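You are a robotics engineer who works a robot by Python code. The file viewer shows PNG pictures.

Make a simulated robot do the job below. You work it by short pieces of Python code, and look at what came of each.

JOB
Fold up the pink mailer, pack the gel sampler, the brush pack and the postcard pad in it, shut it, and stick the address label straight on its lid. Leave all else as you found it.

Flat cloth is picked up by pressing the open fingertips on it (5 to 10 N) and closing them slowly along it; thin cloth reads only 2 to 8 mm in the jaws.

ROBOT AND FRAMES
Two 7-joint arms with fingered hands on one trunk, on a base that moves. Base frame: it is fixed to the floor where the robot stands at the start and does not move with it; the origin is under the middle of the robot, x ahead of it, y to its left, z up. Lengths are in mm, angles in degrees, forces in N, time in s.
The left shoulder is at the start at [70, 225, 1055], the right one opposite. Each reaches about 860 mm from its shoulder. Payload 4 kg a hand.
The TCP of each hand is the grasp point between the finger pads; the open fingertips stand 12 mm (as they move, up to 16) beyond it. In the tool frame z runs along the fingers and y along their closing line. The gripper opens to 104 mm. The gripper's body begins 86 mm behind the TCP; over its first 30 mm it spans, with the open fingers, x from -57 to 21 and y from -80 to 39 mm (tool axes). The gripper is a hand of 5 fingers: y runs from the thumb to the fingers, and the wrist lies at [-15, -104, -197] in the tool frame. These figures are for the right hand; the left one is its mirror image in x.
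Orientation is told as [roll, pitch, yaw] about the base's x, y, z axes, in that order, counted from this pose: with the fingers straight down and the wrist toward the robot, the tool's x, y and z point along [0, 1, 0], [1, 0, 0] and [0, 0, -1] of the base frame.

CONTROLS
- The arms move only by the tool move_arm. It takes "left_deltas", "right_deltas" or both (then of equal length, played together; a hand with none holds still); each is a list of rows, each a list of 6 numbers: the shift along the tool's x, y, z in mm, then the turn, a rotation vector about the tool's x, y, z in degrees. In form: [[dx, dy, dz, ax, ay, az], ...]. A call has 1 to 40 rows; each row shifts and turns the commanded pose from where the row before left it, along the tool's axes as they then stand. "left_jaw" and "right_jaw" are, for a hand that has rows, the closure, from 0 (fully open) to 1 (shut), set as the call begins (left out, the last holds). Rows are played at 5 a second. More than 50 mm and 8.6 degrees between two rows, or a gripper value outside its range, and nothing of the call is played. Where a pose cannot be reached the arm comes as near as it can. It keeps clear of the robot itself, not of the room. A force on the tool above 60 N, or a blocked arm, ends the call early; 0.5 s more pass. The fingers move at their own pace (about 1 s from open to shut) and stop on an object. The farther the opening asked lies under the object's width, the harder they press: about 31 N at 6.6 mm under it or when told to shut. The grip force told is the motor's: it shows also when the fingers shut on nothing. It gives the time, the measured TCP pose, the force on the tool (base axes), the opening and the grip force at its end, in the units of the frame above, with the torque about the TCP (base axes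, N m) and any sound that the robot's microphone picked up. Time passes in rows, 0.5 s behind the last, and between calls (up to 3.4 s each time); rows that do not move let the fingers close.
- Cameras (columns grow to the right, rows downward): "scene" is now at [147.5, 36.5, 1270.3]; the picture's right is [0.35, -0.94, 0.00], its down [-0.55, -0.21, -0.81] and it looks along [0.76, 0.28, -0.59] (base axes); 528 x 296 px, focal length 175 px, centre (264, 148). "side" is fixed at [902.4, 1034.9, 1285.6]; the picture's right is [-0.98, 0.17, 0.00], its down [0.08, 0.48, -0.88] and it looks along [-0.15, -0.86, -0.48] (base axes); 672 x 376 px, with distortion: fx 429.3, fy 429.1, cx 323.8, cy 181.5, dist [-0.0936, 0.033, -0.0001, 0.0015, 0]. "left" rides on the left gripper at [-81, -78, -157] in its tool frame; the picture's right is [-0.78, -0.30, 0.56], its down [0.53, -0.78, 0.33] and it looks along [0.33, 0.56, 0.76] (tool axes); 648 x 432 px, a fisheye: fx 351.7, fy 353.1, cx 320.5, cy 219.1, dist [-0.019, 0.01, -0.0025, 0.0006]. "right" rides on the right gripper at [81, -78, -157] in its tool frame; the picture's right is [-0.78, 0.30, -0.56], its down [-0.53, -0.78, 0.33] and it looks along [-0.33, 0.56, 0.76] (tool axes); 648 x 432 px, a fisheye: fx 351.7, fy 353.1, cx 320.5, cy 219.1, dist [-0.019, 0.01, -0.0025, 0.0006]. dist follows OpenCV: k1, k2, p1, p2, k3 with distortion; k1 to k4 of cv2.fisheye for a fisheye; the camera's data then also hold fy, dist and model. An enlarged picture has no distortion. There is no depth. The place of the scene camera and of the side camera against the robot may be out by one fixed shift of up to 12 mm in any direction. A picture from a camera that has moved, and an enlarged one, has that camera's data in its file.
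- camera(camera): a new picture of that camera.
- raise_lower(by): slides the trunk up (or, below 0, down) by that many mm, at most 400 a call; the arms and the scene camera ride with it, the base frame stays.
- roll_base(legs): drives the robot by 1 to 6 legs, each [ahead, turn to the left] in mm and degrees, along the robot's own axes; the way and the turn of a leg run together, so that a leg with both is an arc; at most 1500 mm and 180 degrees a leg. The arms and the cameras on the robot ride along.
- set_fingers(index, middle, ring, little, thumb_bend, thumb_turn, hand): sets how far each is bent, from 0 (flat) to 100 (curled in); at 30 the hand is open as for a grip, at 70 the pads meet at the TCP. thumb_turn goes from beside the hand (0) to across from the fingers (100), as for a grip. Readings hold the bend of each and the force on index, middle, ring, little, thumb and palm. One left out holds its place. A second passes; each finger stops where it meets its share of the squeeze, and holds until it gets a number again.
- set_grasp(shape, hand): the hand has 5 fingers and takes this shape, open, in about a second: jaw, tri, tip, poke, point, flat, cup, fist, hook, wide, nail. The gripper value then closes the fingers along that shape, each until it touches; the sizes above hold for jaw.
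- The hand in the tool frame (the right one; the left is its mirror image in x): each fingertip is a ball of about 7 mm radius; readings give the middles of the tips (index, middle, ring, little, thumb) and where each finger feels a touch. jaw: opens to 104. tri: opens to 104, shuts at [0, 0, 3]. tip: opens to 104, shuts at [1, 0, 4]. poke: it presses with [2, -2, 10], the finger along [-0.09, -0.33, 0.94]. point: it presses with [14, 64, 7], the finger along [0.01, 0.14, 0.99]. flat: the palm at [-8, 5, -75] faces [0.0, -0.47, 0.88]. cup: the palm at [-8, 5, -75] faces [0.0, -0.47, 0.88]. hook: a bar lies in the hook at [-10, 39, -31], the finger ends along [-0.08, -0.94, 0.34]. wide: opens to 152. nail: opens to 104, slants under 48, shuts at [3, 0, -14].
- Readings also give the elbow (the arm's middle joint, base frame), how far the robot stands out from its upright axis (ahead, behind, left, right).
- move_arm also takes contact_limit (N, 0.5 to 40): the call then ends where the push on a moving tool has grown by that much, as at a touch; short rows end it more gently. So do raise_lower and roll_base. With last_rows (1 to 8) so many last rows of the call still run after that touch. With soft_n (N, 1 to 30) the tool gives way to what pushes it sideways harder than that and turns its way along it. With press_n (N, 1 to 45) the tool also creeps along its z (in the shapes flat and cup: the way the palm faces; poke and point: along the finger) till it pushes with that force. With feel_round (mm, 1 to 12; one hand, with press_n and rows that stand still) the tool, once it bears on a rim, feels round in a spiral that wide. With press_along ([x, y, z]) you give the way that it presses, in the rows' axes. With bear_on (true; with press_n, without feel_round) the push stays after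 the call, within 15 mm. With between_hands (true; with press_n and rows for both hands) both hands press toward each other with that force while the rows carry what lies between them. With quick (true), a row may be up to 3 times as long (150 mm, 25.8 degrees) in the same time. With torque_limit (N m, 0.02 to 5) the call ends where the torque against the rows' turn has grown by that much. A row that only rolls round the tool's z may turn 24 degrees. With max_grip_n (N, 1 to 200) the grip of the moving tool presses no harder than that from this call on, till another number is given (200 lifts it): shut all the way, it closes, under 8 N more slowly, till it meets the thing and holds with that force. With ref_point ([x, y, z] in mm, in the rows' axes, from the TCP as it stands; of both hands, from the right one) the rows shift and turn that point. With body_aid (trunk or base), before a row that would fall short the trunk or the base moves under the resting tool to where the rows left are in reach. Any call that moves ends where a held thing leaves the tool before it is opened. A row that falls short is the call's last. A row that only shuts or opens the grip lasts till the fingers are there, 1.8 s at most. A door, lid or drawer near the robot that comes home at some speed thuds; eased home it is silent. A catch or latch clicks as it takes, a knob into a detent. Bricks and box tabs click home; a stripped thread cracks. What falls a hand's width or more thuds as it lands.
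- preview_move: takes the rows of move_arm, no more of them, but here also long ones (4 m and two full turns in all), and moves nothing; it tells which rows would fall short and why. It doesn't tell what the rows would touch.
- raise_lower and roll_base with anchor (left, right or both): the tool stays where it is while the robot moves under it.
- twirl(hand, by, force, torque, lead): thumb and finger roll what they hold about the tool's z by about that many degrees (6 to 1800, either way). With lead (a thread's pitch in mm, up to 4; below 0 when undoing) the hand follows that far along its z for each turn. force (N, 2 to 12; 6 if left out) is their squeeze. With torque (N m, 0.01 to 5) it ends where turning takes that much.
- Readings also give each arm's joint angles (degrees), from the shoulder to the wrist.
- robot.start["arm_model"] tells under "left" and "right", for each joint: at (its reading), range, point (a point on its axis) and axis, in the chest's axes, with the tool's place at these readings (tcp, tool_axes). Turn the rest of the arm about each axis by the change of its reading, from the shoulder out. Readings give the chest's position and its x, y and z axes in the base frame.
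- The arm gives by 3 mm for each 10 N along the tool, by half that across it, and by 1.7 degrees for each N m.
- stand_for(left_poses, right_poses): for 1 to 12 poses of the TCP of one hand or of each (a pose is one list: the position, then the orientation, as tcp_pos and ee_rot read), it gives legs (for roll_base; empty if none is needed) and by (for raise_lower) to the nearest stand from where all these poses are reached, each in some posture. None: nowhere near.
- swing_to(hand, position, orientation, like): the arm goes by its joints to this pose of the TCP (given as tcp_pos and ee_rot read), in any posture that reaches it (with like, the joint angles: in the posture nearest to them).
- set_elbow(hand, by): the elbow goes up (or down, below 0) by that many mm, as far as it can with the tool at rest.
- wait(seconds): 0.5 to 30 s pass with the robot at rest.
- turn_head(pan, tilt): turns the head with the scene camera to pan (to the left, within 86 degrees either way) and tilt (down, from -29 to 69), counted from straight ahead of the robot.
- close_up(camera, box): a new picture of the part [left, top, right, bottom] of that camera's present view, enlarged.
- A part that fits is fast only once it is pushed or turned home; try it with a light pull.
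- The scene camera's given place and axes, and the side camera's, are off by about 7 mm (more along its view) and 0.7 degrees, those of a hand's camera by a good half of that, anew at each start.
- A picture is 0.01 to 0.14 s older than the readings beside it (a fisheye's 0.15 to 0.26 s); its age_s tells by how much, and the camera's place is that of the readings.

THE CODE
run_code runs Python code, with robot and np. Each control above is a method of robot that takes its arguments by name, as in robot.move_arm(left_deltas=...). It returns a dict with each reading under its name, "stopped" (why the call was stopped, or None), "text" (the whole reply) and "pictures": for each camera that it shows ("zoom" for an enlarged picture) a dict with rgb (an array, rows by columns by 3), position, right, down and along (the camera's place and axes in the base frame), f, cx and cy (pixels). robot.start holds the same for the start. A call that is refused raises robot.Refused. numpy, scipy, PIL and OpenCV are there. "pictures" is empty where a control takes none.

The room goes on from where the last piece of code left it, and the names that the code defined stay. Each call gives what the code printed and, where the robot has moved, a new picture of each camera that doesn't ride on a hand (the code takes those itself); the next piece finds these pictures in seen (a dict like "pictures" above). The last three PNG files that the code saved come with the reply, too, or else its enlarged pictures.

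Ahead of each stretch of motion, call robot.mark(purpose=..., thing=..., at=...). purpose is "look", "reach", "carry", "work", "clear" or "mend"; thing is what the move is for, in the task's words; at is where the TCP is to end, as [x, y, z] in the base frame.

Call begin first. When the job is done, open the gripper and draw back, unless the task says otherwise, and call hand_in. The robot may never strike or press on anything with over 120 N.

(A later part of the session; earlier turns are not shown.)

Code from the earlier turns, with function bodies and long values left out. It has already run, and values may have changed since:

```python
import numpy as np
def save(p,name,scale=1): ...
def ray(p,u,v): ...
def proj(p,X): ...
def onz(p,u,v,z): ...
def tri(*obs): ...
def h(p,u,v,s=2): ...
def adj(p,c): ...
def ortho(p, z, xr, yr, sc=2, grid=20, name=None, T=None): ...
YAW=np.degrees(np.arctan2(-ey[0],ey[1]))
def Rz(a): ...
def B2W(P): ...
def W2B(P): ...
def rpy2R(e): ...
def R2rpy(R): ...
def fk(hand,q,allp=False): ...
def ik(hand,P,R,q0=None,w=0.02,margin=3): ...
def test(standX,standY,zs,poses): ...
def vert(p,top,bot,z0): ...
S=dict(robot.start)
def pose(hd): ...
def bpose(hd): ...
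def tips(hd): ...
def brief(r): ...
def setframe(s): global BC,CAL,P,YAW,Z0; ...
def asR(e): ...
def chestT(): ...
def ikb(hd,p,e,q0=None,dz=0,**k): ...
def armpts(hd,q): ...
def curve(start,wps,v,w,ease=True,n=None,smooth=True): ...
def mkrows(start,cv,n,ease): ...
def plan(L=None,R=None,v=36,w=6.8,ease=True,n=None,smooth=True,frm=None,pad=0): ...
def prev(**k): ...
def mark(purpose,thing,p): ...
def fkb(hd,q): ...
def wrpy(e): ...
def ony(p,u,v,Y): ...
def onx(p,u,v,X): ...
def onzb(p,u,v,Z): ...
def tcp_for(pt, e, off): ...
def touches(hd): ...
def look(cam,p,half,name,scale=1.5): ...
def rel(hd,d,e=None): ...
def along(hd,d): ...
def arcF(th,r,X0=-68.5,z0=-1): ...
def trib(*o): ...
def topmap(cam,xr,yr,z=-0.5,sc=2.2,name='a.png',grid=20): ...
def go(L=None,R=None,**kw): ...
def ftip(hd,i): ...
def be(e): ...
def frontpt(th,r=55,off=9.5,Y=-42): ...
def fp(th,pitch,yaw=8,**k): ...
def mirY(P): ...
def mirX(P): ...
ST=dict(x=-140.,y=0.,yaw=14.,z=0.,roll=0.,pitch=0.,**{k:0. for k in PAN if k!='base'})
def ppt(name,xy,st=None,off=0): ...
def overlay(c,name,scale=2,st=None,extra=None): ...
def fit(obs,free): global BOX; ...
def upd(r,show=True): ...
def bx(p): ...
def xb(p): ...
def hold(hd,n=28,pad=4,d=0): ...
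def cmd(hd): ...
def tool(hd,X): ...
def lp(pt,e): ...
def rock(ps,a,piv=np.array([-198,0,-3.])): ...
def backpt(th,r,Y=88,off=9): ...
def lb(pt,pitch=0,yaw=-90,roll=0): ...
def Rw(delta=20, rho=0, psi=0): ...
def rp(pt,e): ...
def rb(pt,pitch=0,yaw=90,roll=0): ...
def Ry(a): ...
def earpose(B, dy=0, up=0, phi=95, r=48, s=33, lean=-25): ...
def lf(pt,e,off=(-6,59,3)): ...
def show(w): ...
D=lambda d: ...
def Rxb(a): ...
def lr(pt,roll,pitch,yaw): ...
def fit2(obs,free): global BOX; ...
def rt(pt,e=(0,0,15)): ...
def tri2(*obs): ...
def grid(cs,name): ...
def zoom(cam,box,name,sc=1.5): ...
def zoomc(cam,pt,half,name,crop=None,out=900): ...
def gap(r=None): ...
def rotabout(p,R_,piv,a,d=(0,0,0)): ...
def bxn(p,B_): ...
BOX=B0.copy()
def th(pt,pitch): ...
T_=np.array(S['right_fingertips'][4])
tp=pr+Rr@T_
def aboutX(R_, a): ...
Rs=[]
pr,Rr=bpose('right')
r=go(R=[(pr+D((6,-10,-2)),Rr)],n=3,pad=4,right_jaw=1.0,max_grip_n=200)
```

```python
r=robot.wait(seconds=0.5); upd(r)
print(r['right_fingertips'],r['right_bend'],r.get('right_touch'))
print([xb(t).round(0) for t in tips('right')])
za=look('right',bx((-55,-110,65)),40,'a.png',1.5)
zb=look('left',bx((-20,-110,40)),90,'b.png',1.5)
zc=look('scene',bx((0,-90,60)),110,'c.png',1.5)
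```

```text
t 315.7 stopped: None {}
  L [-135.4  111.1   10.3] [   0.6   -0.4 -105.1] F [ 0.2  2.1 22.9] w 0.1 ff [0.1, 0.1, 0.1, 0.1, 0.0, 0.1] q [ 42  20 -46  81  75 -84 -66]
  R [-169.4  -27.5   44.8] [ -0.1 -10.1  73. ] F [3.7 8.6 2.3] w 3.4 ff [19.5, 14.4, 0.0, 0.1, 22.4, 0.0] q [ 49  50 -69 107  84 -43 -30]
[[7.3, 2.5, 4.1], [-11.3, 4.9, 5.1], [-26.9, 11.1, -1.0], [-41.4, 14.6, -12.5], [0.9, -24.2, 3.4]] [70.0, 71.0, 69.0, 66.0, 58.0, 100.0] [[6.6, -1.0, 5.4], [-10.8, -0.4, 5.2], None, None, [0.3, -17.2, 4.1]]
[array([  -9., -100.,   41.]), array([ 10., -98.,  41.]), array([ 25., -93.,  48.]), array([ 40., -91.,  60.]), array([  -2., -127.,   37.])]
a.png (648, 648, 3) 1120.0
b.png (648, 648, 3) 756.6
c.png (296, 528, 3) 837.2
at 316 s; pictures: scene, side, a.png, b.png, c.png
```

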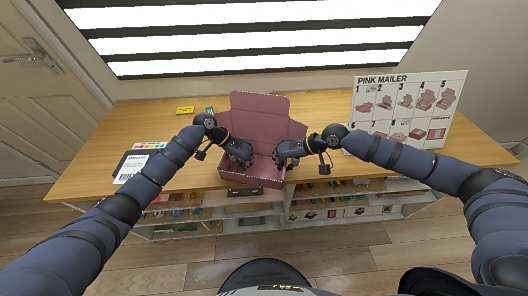

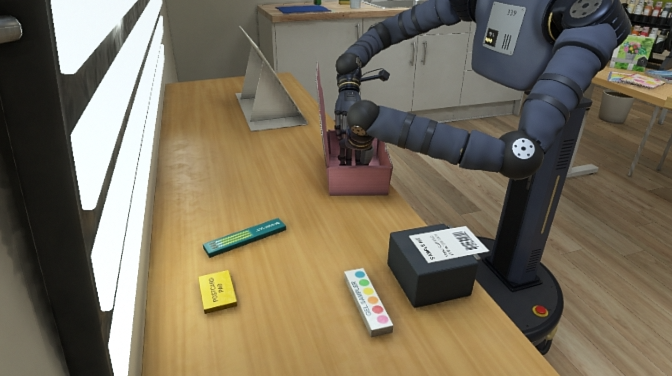

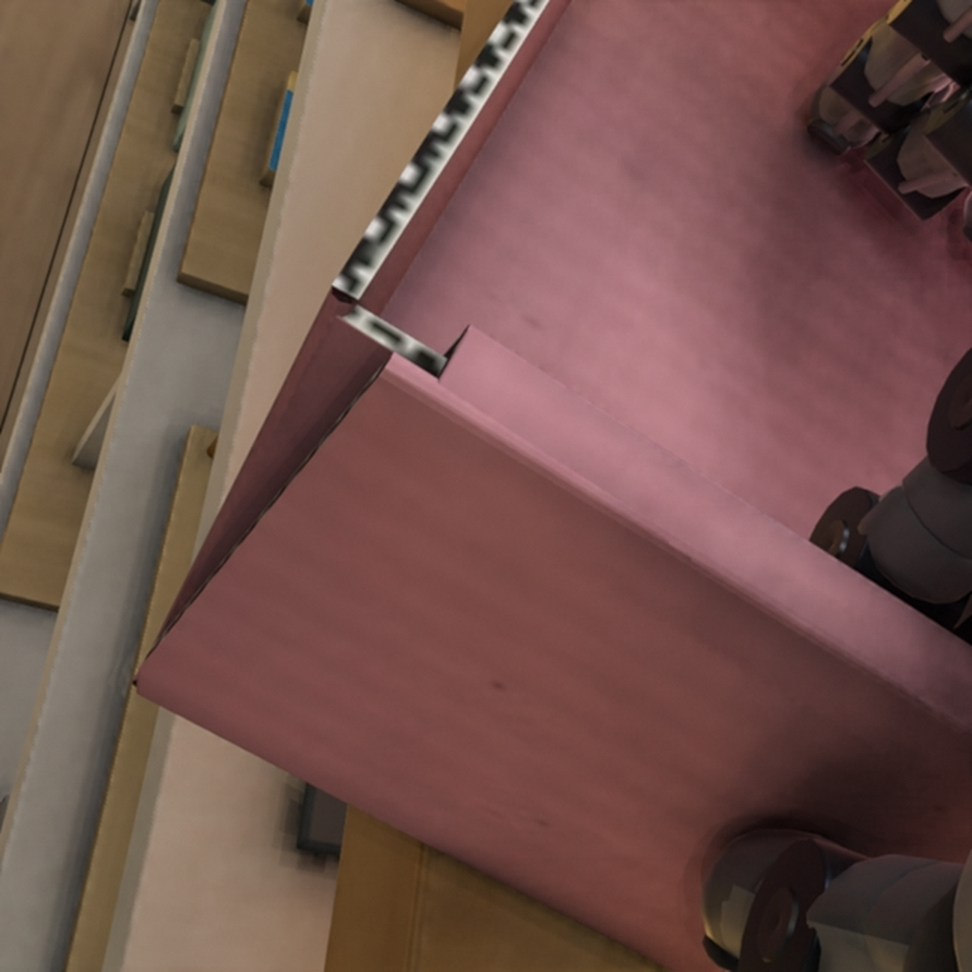

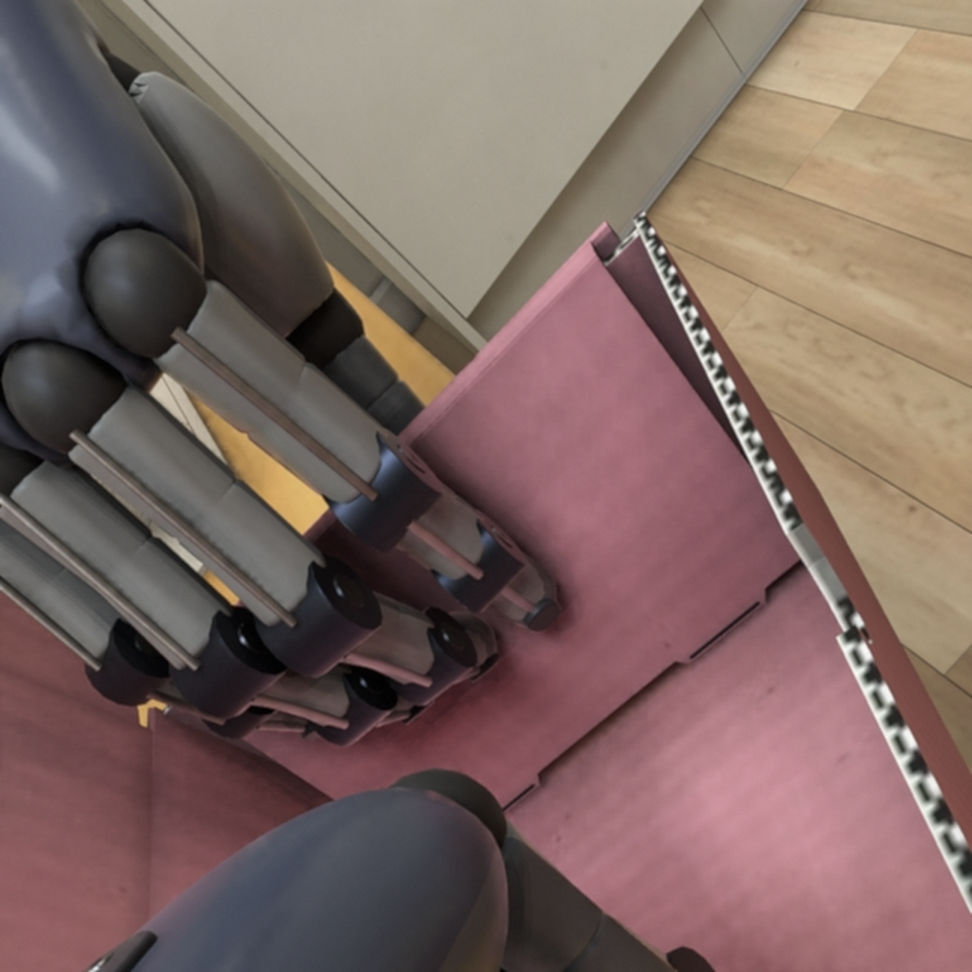

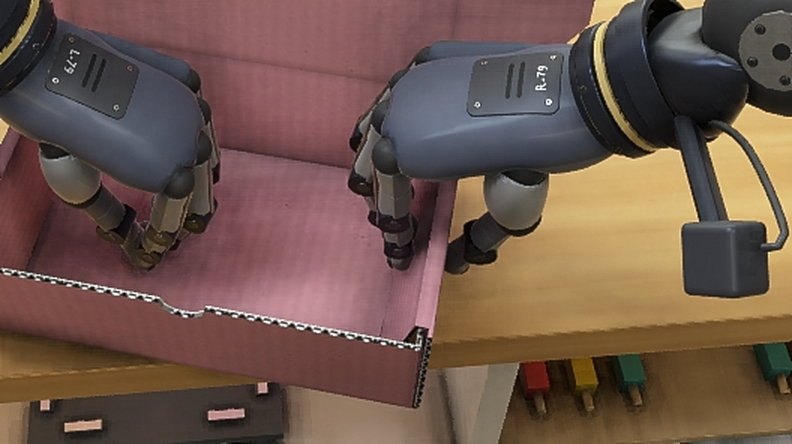

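```python
pr,Rr=bpose('right')
r=go(R=[(pr+D((-1,13,0)),Rr)],n=4,pad=2)
print(r['right_fingertips'],r['right_bend'],r.get('right_touch'))
print([xb(t).round(0) for t in tips('right')])
za=look('right',bx((-55,-110,65)),40,'a.png',1.5)
zb=look('left',bx((-20,-110,40)),90,'b.png',1.5)
zc=look('scene',bx((-60,-105,70)),40,'c.png',1.5)
```

```text
t 317.2 stopped: None {}
  L [-136.9  110.5    9.8] [   0.6   -0.2 -105.1] F [ 1.4  3.2 23.4] w 0.1 ff [0.0, 0.0, 0.1, 0.0, 0.1, 0.0] q [ 42  20 -46  80  75 -84 -66]
  R [-169.   -24.3   40.4] [ 0.  -8.9 72.7] F [ -4.8 -11.2   5.8] w 0.3 ff [11.3, 6.3, 0.0, 0.0, 29.4, 0.0] q [ 49  49 -69 107  82 -44 -28]
  >> ["right joints allow a turn about the tool's z of: [120.0, -170.0]"]
[[5.4, -5.3, 1.0], [-10.7, -5.9, 1.3], [-27.0, 5.3, -1.8], [-42.2, 12.5, -12.4], [0.7, -24.7, 2.6]] [73.0, 74.0, 71.0, 68.0, 58.0, 100.0] [[5.3, -9.1, 0.3], [-10.3, -10.5, 0.3], None, None, [1.0, -20.0, 3.3]]
[array([  -8., -105.,   39.]), array([   8., -106.,   38.]), array([ 25., -95.,  43.]), array([ 40., -90.,  55.]), array([  -3., -124.,   34.])]
a.png (648, 648, 3) 1084.8
b.png (648, 648, 3) 753.1
c.png (296, 528, 3) 2155.8
at 317 s; pictures: scene, side, a.png, b.png, c.png
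```

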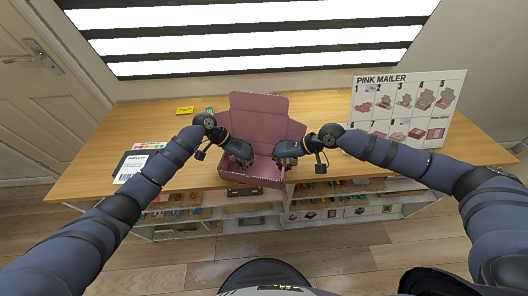

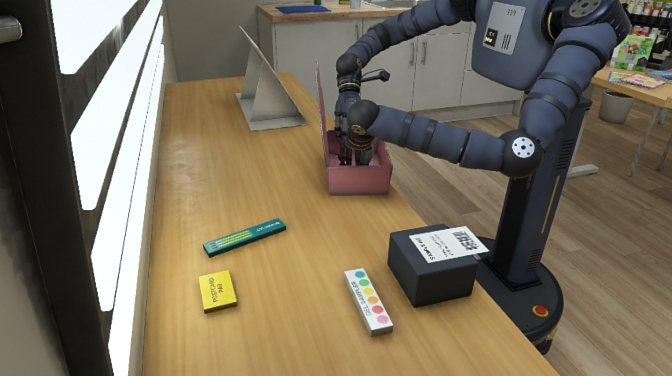

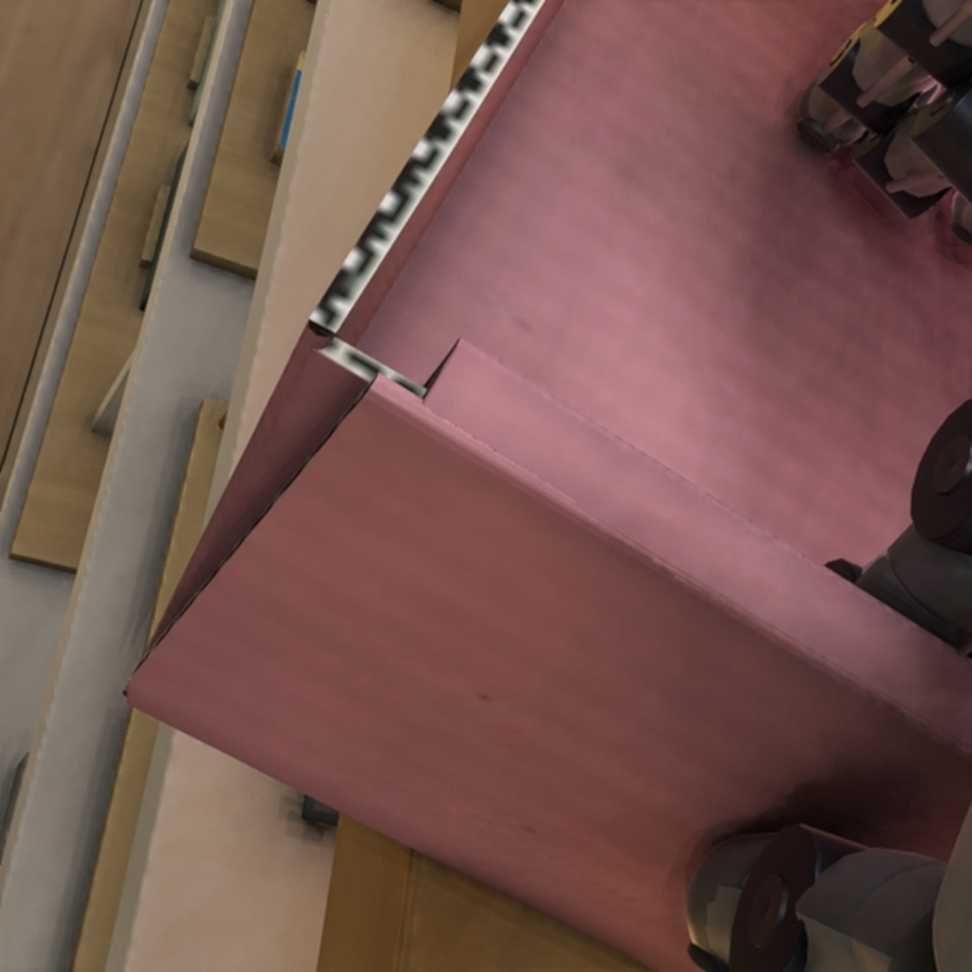

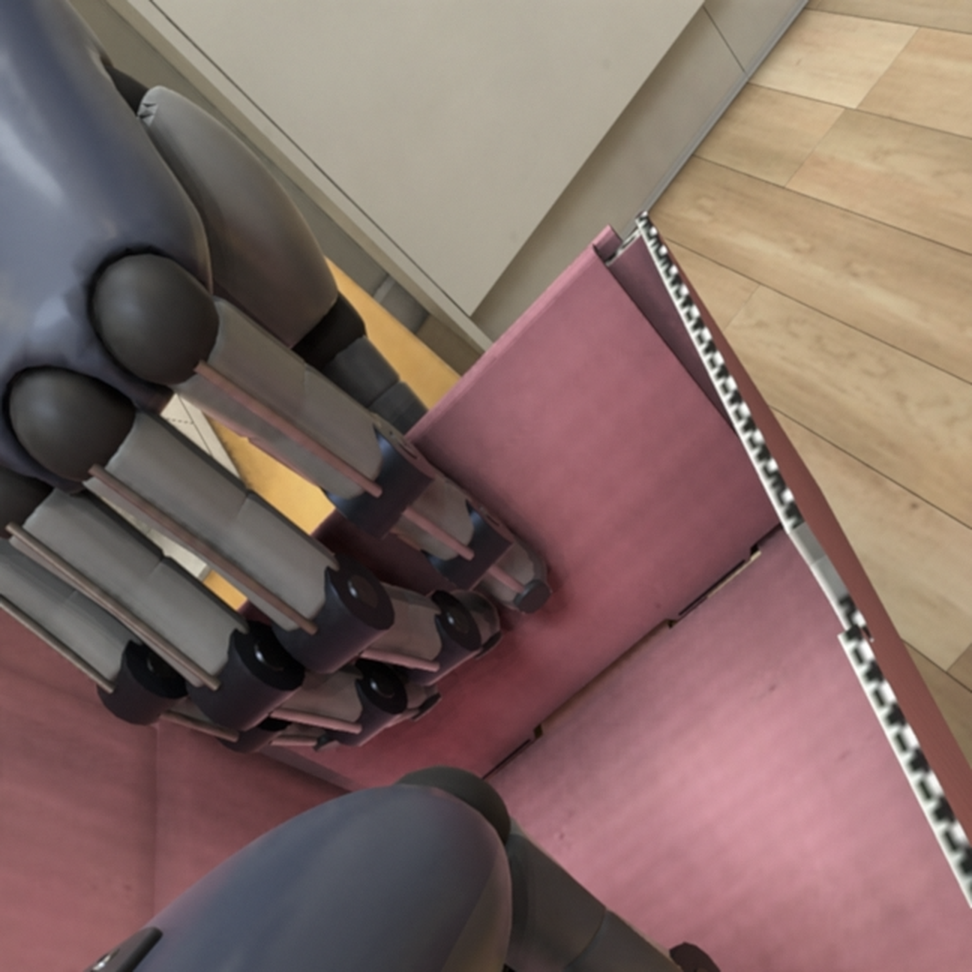

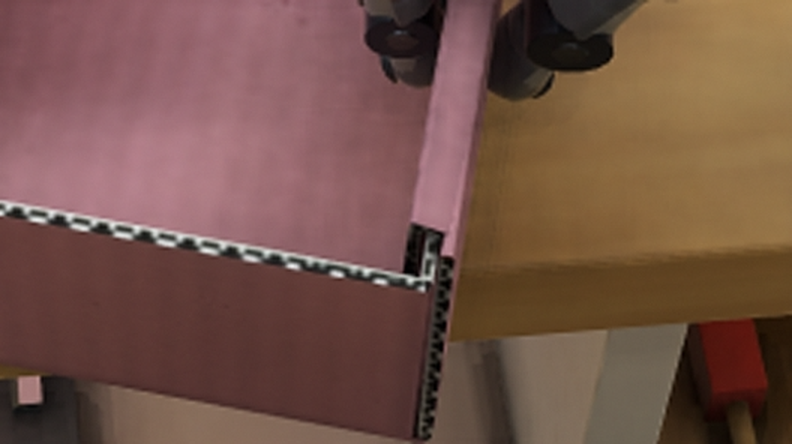

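```python
pr,Rr=bpose('right'); pl,Rl=cmd('left')
piv=bx((0,108,0)); a=16.0; sh=np.array([6.,0,0])
c=piv+Rz(a)@(bx((0,0,0))-piv)+sh; NB=np.array([c[0],c[1],BOX[2]+a]); print(NB)
prc=pr+D((2,4,-1))   # commanded pose lies ahead of the measured one
Rs=[rotabout(pr,Rr,piv,1,(0,0,1)),rotabout(pr,Rr,piv,a/2,sh/2+[0,0,1]),rotabout(pr,Rr,piv,a,sh+[0,0,1])]
PTL=np.array([-13.5,65,-1.])
eL=(0,0,-25)
Lh=(tcp_for(bxn((-56,-100,110),NB),eL,PTL),eL)
Ls=[(pl+np.array([0,0,70]),Rl),(pl+np.array([-15,-20,118]),Rz(15)@Rl),Lh]
print(ikb('left',*Lh))
prev(L=Ls,R=Rs,frm={'left':(pl,Rl),'right':(prc,Rr)},n=16)
```

```text
[-101.52   66.1    -1.22]
(array([  23.7 ,   -2.72,  -45.44,  118.59,    1.14, -102.85,   24.17]), np.float64(0.0603206262876257), np.float64(0.009899695149122987))
16 rows: every row is in reach
left fingertips at the last pose, as now bent (base frame): [[590.0, -6.0, 868.0], [593.0, 8.0, 869.0], [603.0, 26.0, 871.0], [609.0, 39.0, 883.0], [587.0, 1.0, 869.0]]
right fingertips at the last pose, as now bent (base frame): [[695.0, -31.0, 804.0], [710.0, -29.0, 804.0], [725.0, -17.0, 809.0], [739.0, -9.0, 821.0], [701.0, -49.0, 800.0]]
at 317 s; pictures: scene, side
```

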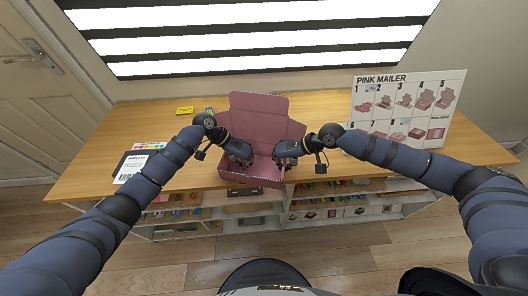

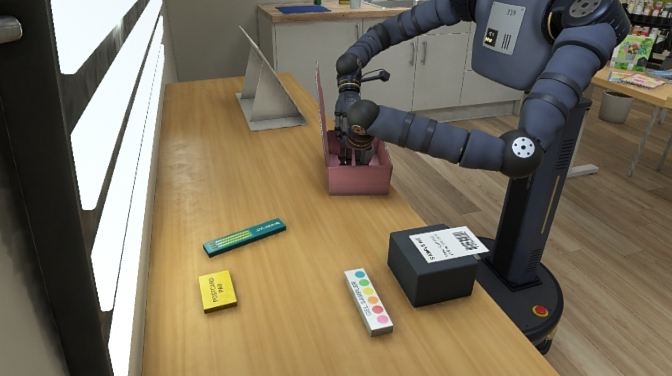

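```python
mark('carry','mailer back onto the table',Rs[-1][0])
r=go(L=Ls,R=Rs,frm={'left':(pl,Rl),'right':(prc,Rr)},n=16)
mark('reach','mailer right roll-over strip',Lh[0])
r=robot.set_grasp(shape='point',hand='left'); upd(r); print(r['left_fingertips'])
za=look('right',bxn((-55,-105,70),NB),50,'a.png',1.5)
zb=look('left',bxn((-55,-105,70),NB),50,'b.png',1.5)
zc=look('side',bxn((0,0,40),NB),170,'c.png',1.5)
```

```text
t 321.6 stopped: None {}
  L [-211.2    6.9  107. ] [ -0.1   0.2 -24.8] F [ 0.3  0.6 -0.5] w 0.1 ff [0.0, 0.0, 0.1, 0.1, 0.0, 0.0] q [ 42  11 -62 119  18 -99  49]
  R [-107.8  -31.6   42.6] [-0.1 -9.3 88.5] F [ 0.9  0.3 -1.6] w 0.2 ff [16.3, 9.6, 0.0, 0.1, 25.8, 0.0] q [ 55  39 -66  84 103 -59 -61]
  >> ["left joints allow a turn about the tool's z of: [230.0, -30.0]", "right joints allow a turn about the tool's z of: [100.0, -130.0]"]
t 323.2 stopped: None {}
  L [-211.5    6.9  107.5] [ -0.    0.5 -24.9] F [ 0.4  0.4 -0.2] w 0.1 ff [0.0, 0.0, 0.0, 0.0, 0.0, 0.1] q [ 42  10 -62 119  19 -99  49]
  R [-107.9  -31.8   42.5] [ 0.1 -9.5 88.8] F [ 0.3 -1.4 -1. ] w 0.2 ff [17.7, 9.1, 0.0, 0.0, 26.9, 0.1] q [ 55  39 -66  84 103 -59 -61]
[[-14.3, 65.6, -0.9], [10.5, -8.3, -52.5], [24.4, -10.0, -59.0], [38.1, -10.6, -60.2], [-19.4, 33.1, -27.0]]
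a.png (648, 648, 3) 829.3
b.png (648, 648, 3) 1554.6
c.png (378, 672, 3) 1198.6
at 323 s; pictures: scene, side, a.png, b.png, c.png
```

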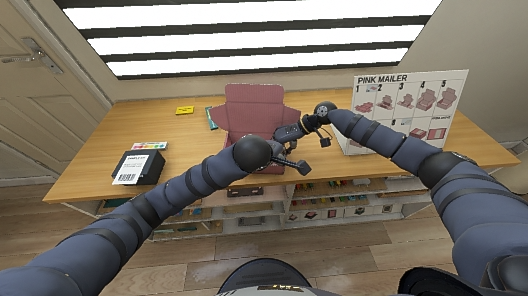

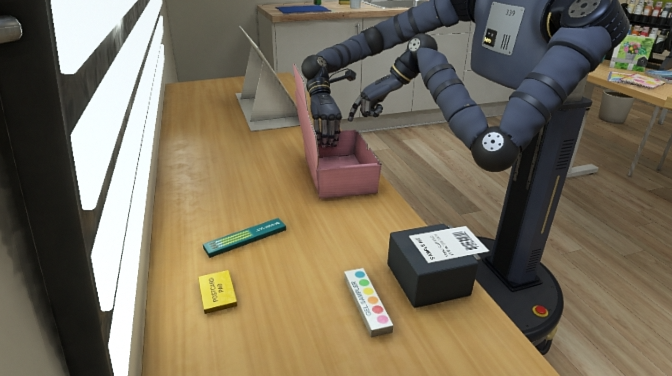

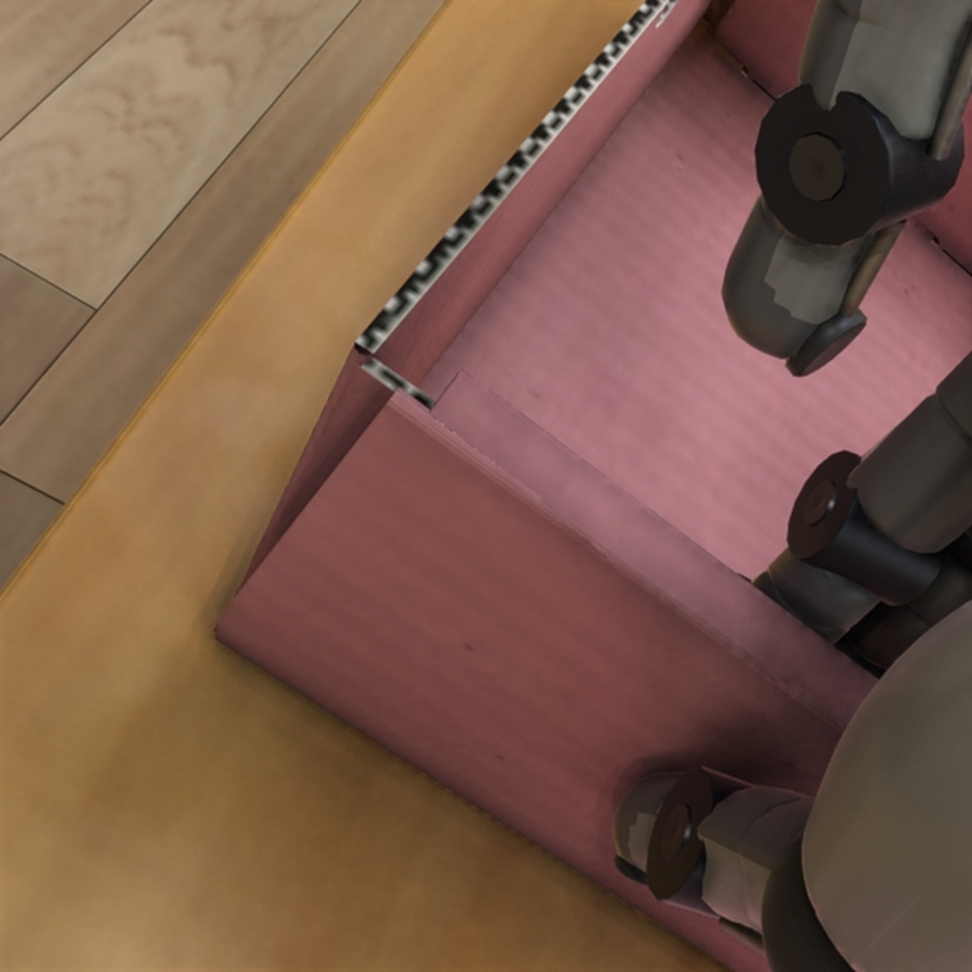

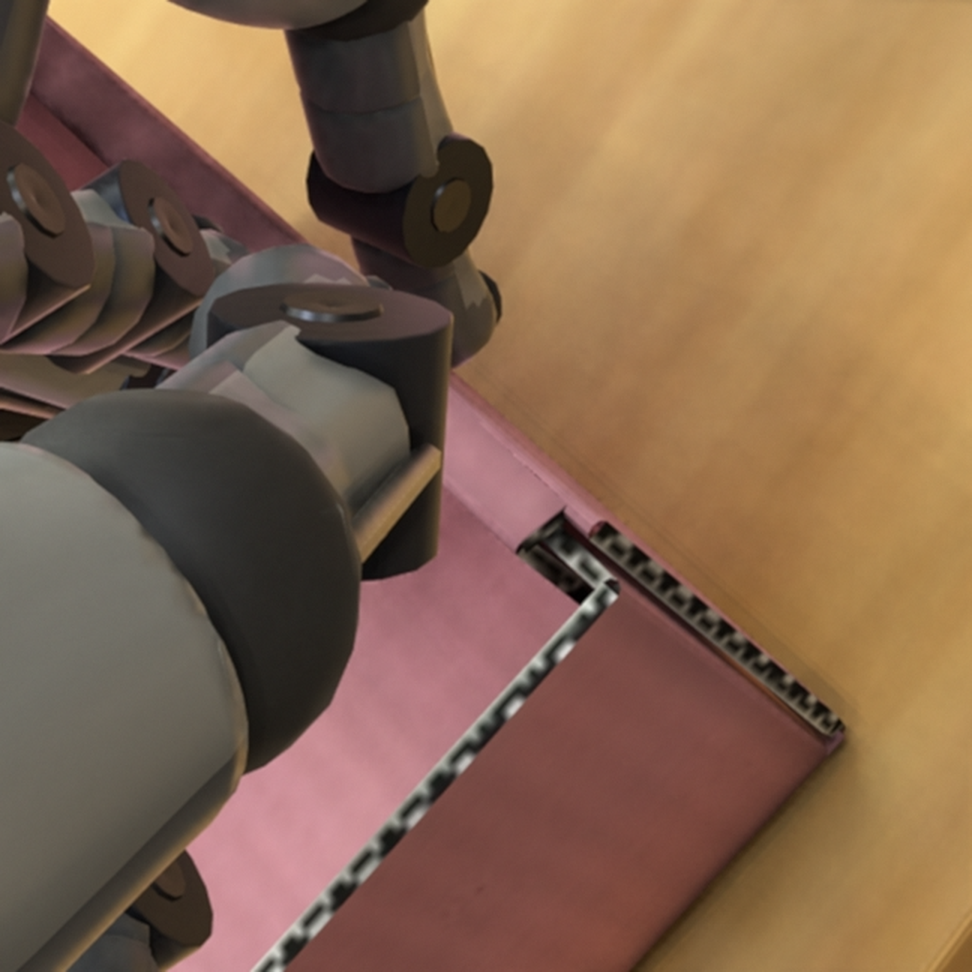

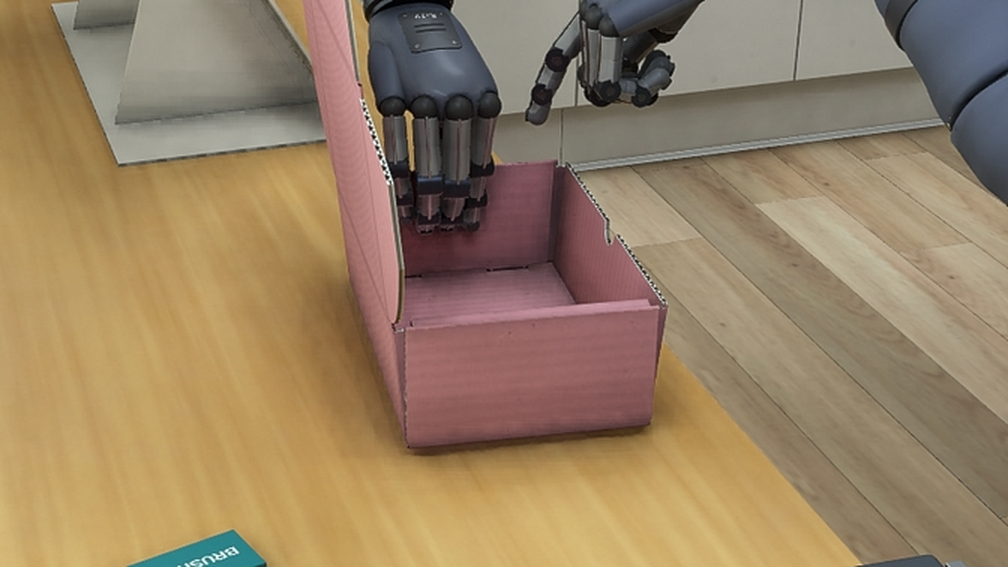

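```python
print('outer top front',tri2(h(za,396,392,1.5),h(zb,600,525,1.5)))
print('strip inner front',tri2(h(za,460,372,1.5),h(zb,520,550,1.5)))
print('front wall top',tri2(h(za,357,347,1.5),h(zb,618,590,1.5)))
print('outer bottom',tri2(h(za,217,638,1.5),h(zb,843,733,1.5)))
t=tips('left')[0]; print('L tip kin',t, np.array(proj(za,B2W(t)))*1.5, np.array(proj(zc,B2W(t)))*1.5)
print('L tip cam',tri2(h(za,786,293,1.5),h(zc,536,113,1.5)))
print('strip far',onzb(*h(za,880,678,1.5),77),onzb(*h(za,460,372,1.5),77))
obs=[('oL',(70,111),h(zc,409,448,1.5),-1.2),('oL',(-70,111),h(zc,651,426,1.5),-1.2),('oR',(-70,-111),h(za,217,638,1.5),-1.2),('oR',(-70,-186),h(za,396,392,1.5),-1.2),('oR',(-70,-111),h(zb,843,733,1.5),-1.2),('oR',(-70,-186),h(zb,600,525,1.5),-1.2)]
ST.update(x=NB[0],y=NB[1],yaw=NB[2],oR=90,sR=70,iR=110); fit2(obs,['x','y','yaw','z','roll'])
```

```text
outer top front (array([-178.19,  -41.97,   76.07]), [0.5, 0.5])
strip inner front (array([-173.17,  -35.53,   77.3 ]), [0.2, 0.2])
front wall top (array([-183.62,  -37.85,   74.38]), [0.2, 0.2])
outer bottom (array([-175.7 ,  -40.13,    4.46]), [0.3, 0.3])
L tip kin [-158.    -33.68  107.84] [[730.98 286.63]] [[536.76 111.98]]
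L tip cam (array([-154.18,  -30.18,  109.06]), [1.7, 1.7])
strip far [-109.89  -40.81   77.  ] [-172.99  -35.1    77.  ]
{'x': -94.4, 'y': 62.4, 'yaw': -6.2, 'z': 0.5, 'roll': -0.5} res [0.2 1.5 2.7 1.7 2.3 2.9]
at 323 s; pictures: none, as the robot has not moved
```

```python
def anchor(p,uv,wpt):
    o,d=ray(*h(p,*uv,1.5)); Q=B2W(wpt)-o; off=Q-(Q@d)*d
    q=dict(p); q['position']=np.array(p['position'])+off; print('shift',np.round(Rz(-YAW)@off,1)); return q
za2=anchor(za,(786,293),t)
print('outer top front',tri2(h(za2,396,392,1.5),h(zb,600,525,1.5)))
print('strip inner front',tri2(h(za2,460,372,1.5),h(zb,520,550,1.5)))
print('outer bottom',tri2(h(za2,217,638,1.5),h(zb,843,733,1.5)))
print('side strip front', tri2(h(zc,557,162,1.5),h(zb,520,550,1.5)))
for z in (74,76,78): print(z,onzb(*h(zb,520,550,1.5),z),onzb(*h(zb,445,488,1.5),z),onzb(*h(zb,50,18,1.5),z),onzb(*h(zb,600,525,1.5),z))
```

```text
shift [-4.6 -0.6 -3. ]
outer top front (array([-181.21,  -43.16,   76.62]), [2.0, 2.0])
strip inner front (array([-176.26,  -36.72,   77.71]), [2.3, 2.3])
outer bottom (array([-178.96,  -41.48,    6.75]), [2.0, 2.0])
side strip front (array([-171.66,  -34.77,   72.48]), [1.7, 1.7])
74 [-170.92  -35.63   74.  ] [-158.14  -36.42   74.  ] [-56.26 -57.46  74.  ] [-177.24  -42.29   74.  ]
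76 [-172.41  -35.62   76.  ] [-159.76  -36.41   76.  ] [-58.94 -57.23  76.  ] [-178.67  -42.21   76.  ]
78 [-173.9   -35.62   78.  ] [-161.38  -36.39   78.  ] [-61.61 -56.99  78.  ] [-180.09  -42.14   78.  ]
at 323 s; pictures: none, as the robot has not moved
```

```python
pl,Rl=bpose('left'); pr,Rr=bpose('right')
tgt=pl+np.array([0,-2.0,-23.5])
mark('work','mailer right roll-over strip',tgt+np.array([0,0,-8]))
r=go(L=[(tgt,Rl)],R=[(pr+np.array([0,0,-2.5]),Rr)],n=3,max_grip_n=20)
ts=np.arange(15)*0.2; fr=1-np.exp(-ts/1.0); fr/=fr[-1]
rows=[list(Rl.T@(np.array([-8,13,0.])*d))+[0,0,0] for d in np.diff(fr)]
r=robot.move_arm(left_deltas=rows,press_n=43,bear_on=True,press_along=[0,0,1]); upd(r)
print(tips('left')[0],r.get('left_touch'))
za=look('right',(-165,-37,72),50,'a.png',1.5)
zb=look('left',(-165,-37,72),35,'b.png',1.5)
zc=look('side',bx((0,0,40)),170,'c.png',1.5)
```

```text
t 324.3 stopped: None {}
  L [-212.8    5.9   84.4] [ -0.    0.4 -24.9] F [ 0.2 -0.1  0.6] w 0.1 ff [0.0, 0.0, 0.0, 0.0, 0.0, 0.0] q [ 40  11 -64 117  16 -96  49]
  R [-107.6  -31.3   41.8] [ 0.  -9.4 88.8] F [-0.6  0.2  3.6] w 3.0 ff [11.6, 6.6, 0.0, 0.0, 18.2, 0.1] q [ 55  39 -66  84 103 -59 -61]
  >> ["left joints allow a turn about the tool's z of: [230.0, -30.0]", "right joints allow a turn about the tool's z of: [110.0, -130.0]"]
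t 327.6 stopped: None {}
  L [-217.2   15.8   21.9] [ -0.9  -2.4 -23.8] F [ 6.  -0.2 29. ] w 0.1 ff [26.9, 6.4, 4.9, 0.0, 0.0, 0.0] q [ 33  16 -68 114   8 -84  51]
  R [-111.1  -30.1   46.6] [-0.2 -9.4 88.6] F [-3.6  1.2  9. ] w 2.4 ff [11.6, 7.3, 0.0, 0.0, 17.9, 0.1] q [ 55  39 -66  84 103 -59 -61]
[-161.54  -23.61   26.83] [[-14.1, 45.2, -46.6], [13.3, 33.4, -47.0], [31.1, 26.9, -48.2], None, None]
a.png (648, 648, 3) 808.4
b.png (648, 648, 3) 1561.3
c.png (378, 672, 3) 1199.4
at 328 s; pictures: scene, side, a.png, b.png, c.png
```

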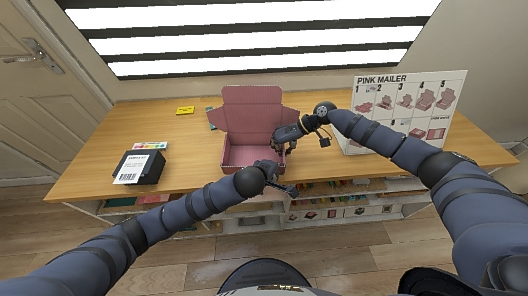

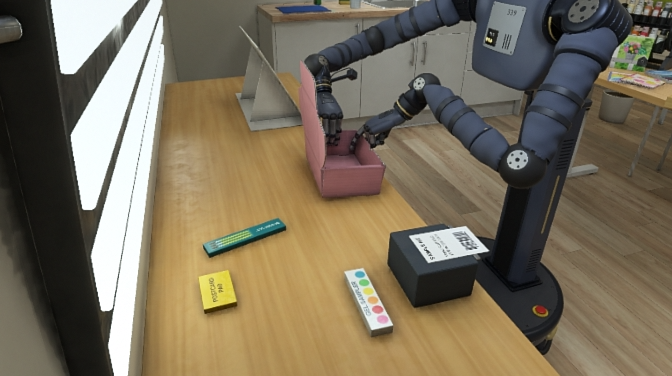

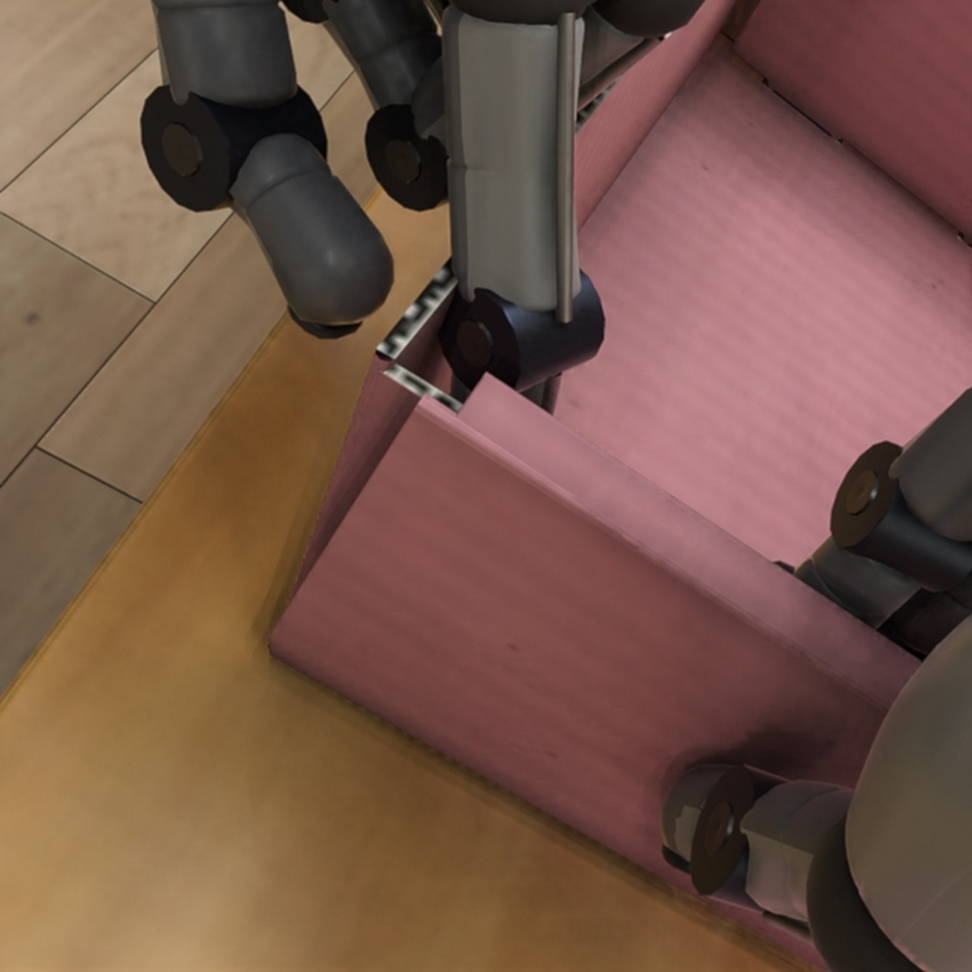

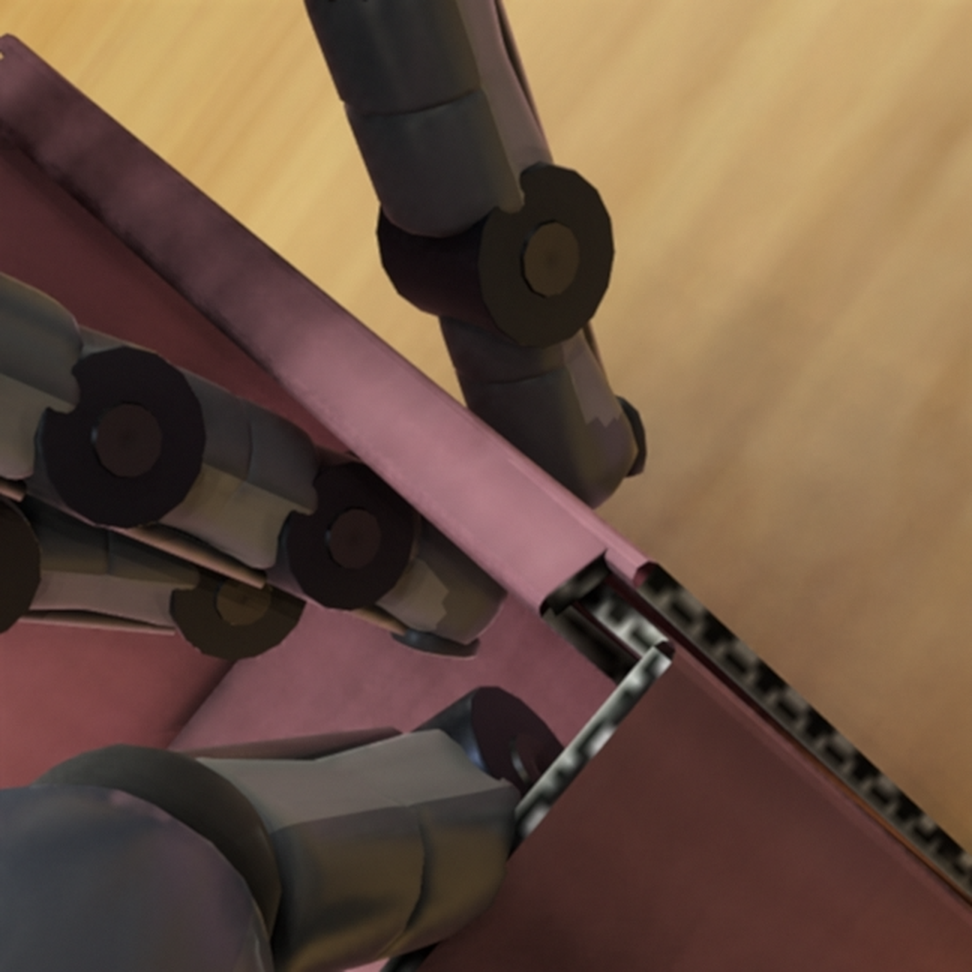

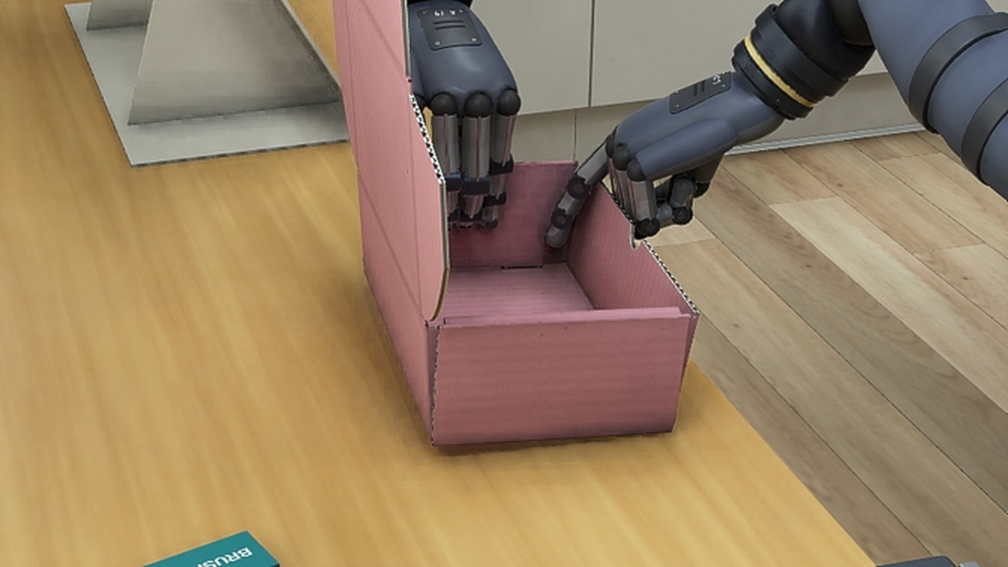

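```python
pc,Rc=cmd('left'); Rn=rpy2R((0,0,-25))
print(pc)
mark('mend','mailer right roll-over strip',np.array([-210,4,93]))
r=go(L=[(pc+np.array([3,0,45]),Rn),(np.array([-214,12,85.]),Rn),(np.array([-211,4,95.]),Rn)],frm={'left':(pc,Rn)},n=6)
print(tips('left')[0])
za=look('right',(-165,-37,72),50,'a.png',1.5)
zb=look('left',(-165,-37,72),35,'b.png',1.5)
zc=look('side',bx((0,0,40)),170,'c.png',1.5)
```

```text
[-217.25   15.76    7.42]
t 329.3 stopped: None {}
  L [-215.5    7.2   91.1] [ -0.1   0.6 -24.9] F [-0.7  0.2  0.6] w 96.1 ff [0.0, 0.0, 0.1, 0.0, 0.0, 0.1] q [ 39  11 -63 118  16 -98  48]
  R [-108.5  -30.3   41.5] [ 0.  -9.5 88.8] F [-0.9  0.5  3.2] w 2.7 ff [10.6, 6.8, 0.1, 0.1, 16.9, 0.0] q [ 55  39 -66  84 103 -59 -61]
  >> ["left joints allow a turn about the tool's z of: [230.0, -30.0]"]
[-170.95  -29.29   88.06]
a.png (648, 648, 3) 792.1
b.png (648, 648, 3) 2105.1
c.png (378, 672, 3) 1199.4
at 329 s; pictures: scene, side, a.png, b.png, c.png
```

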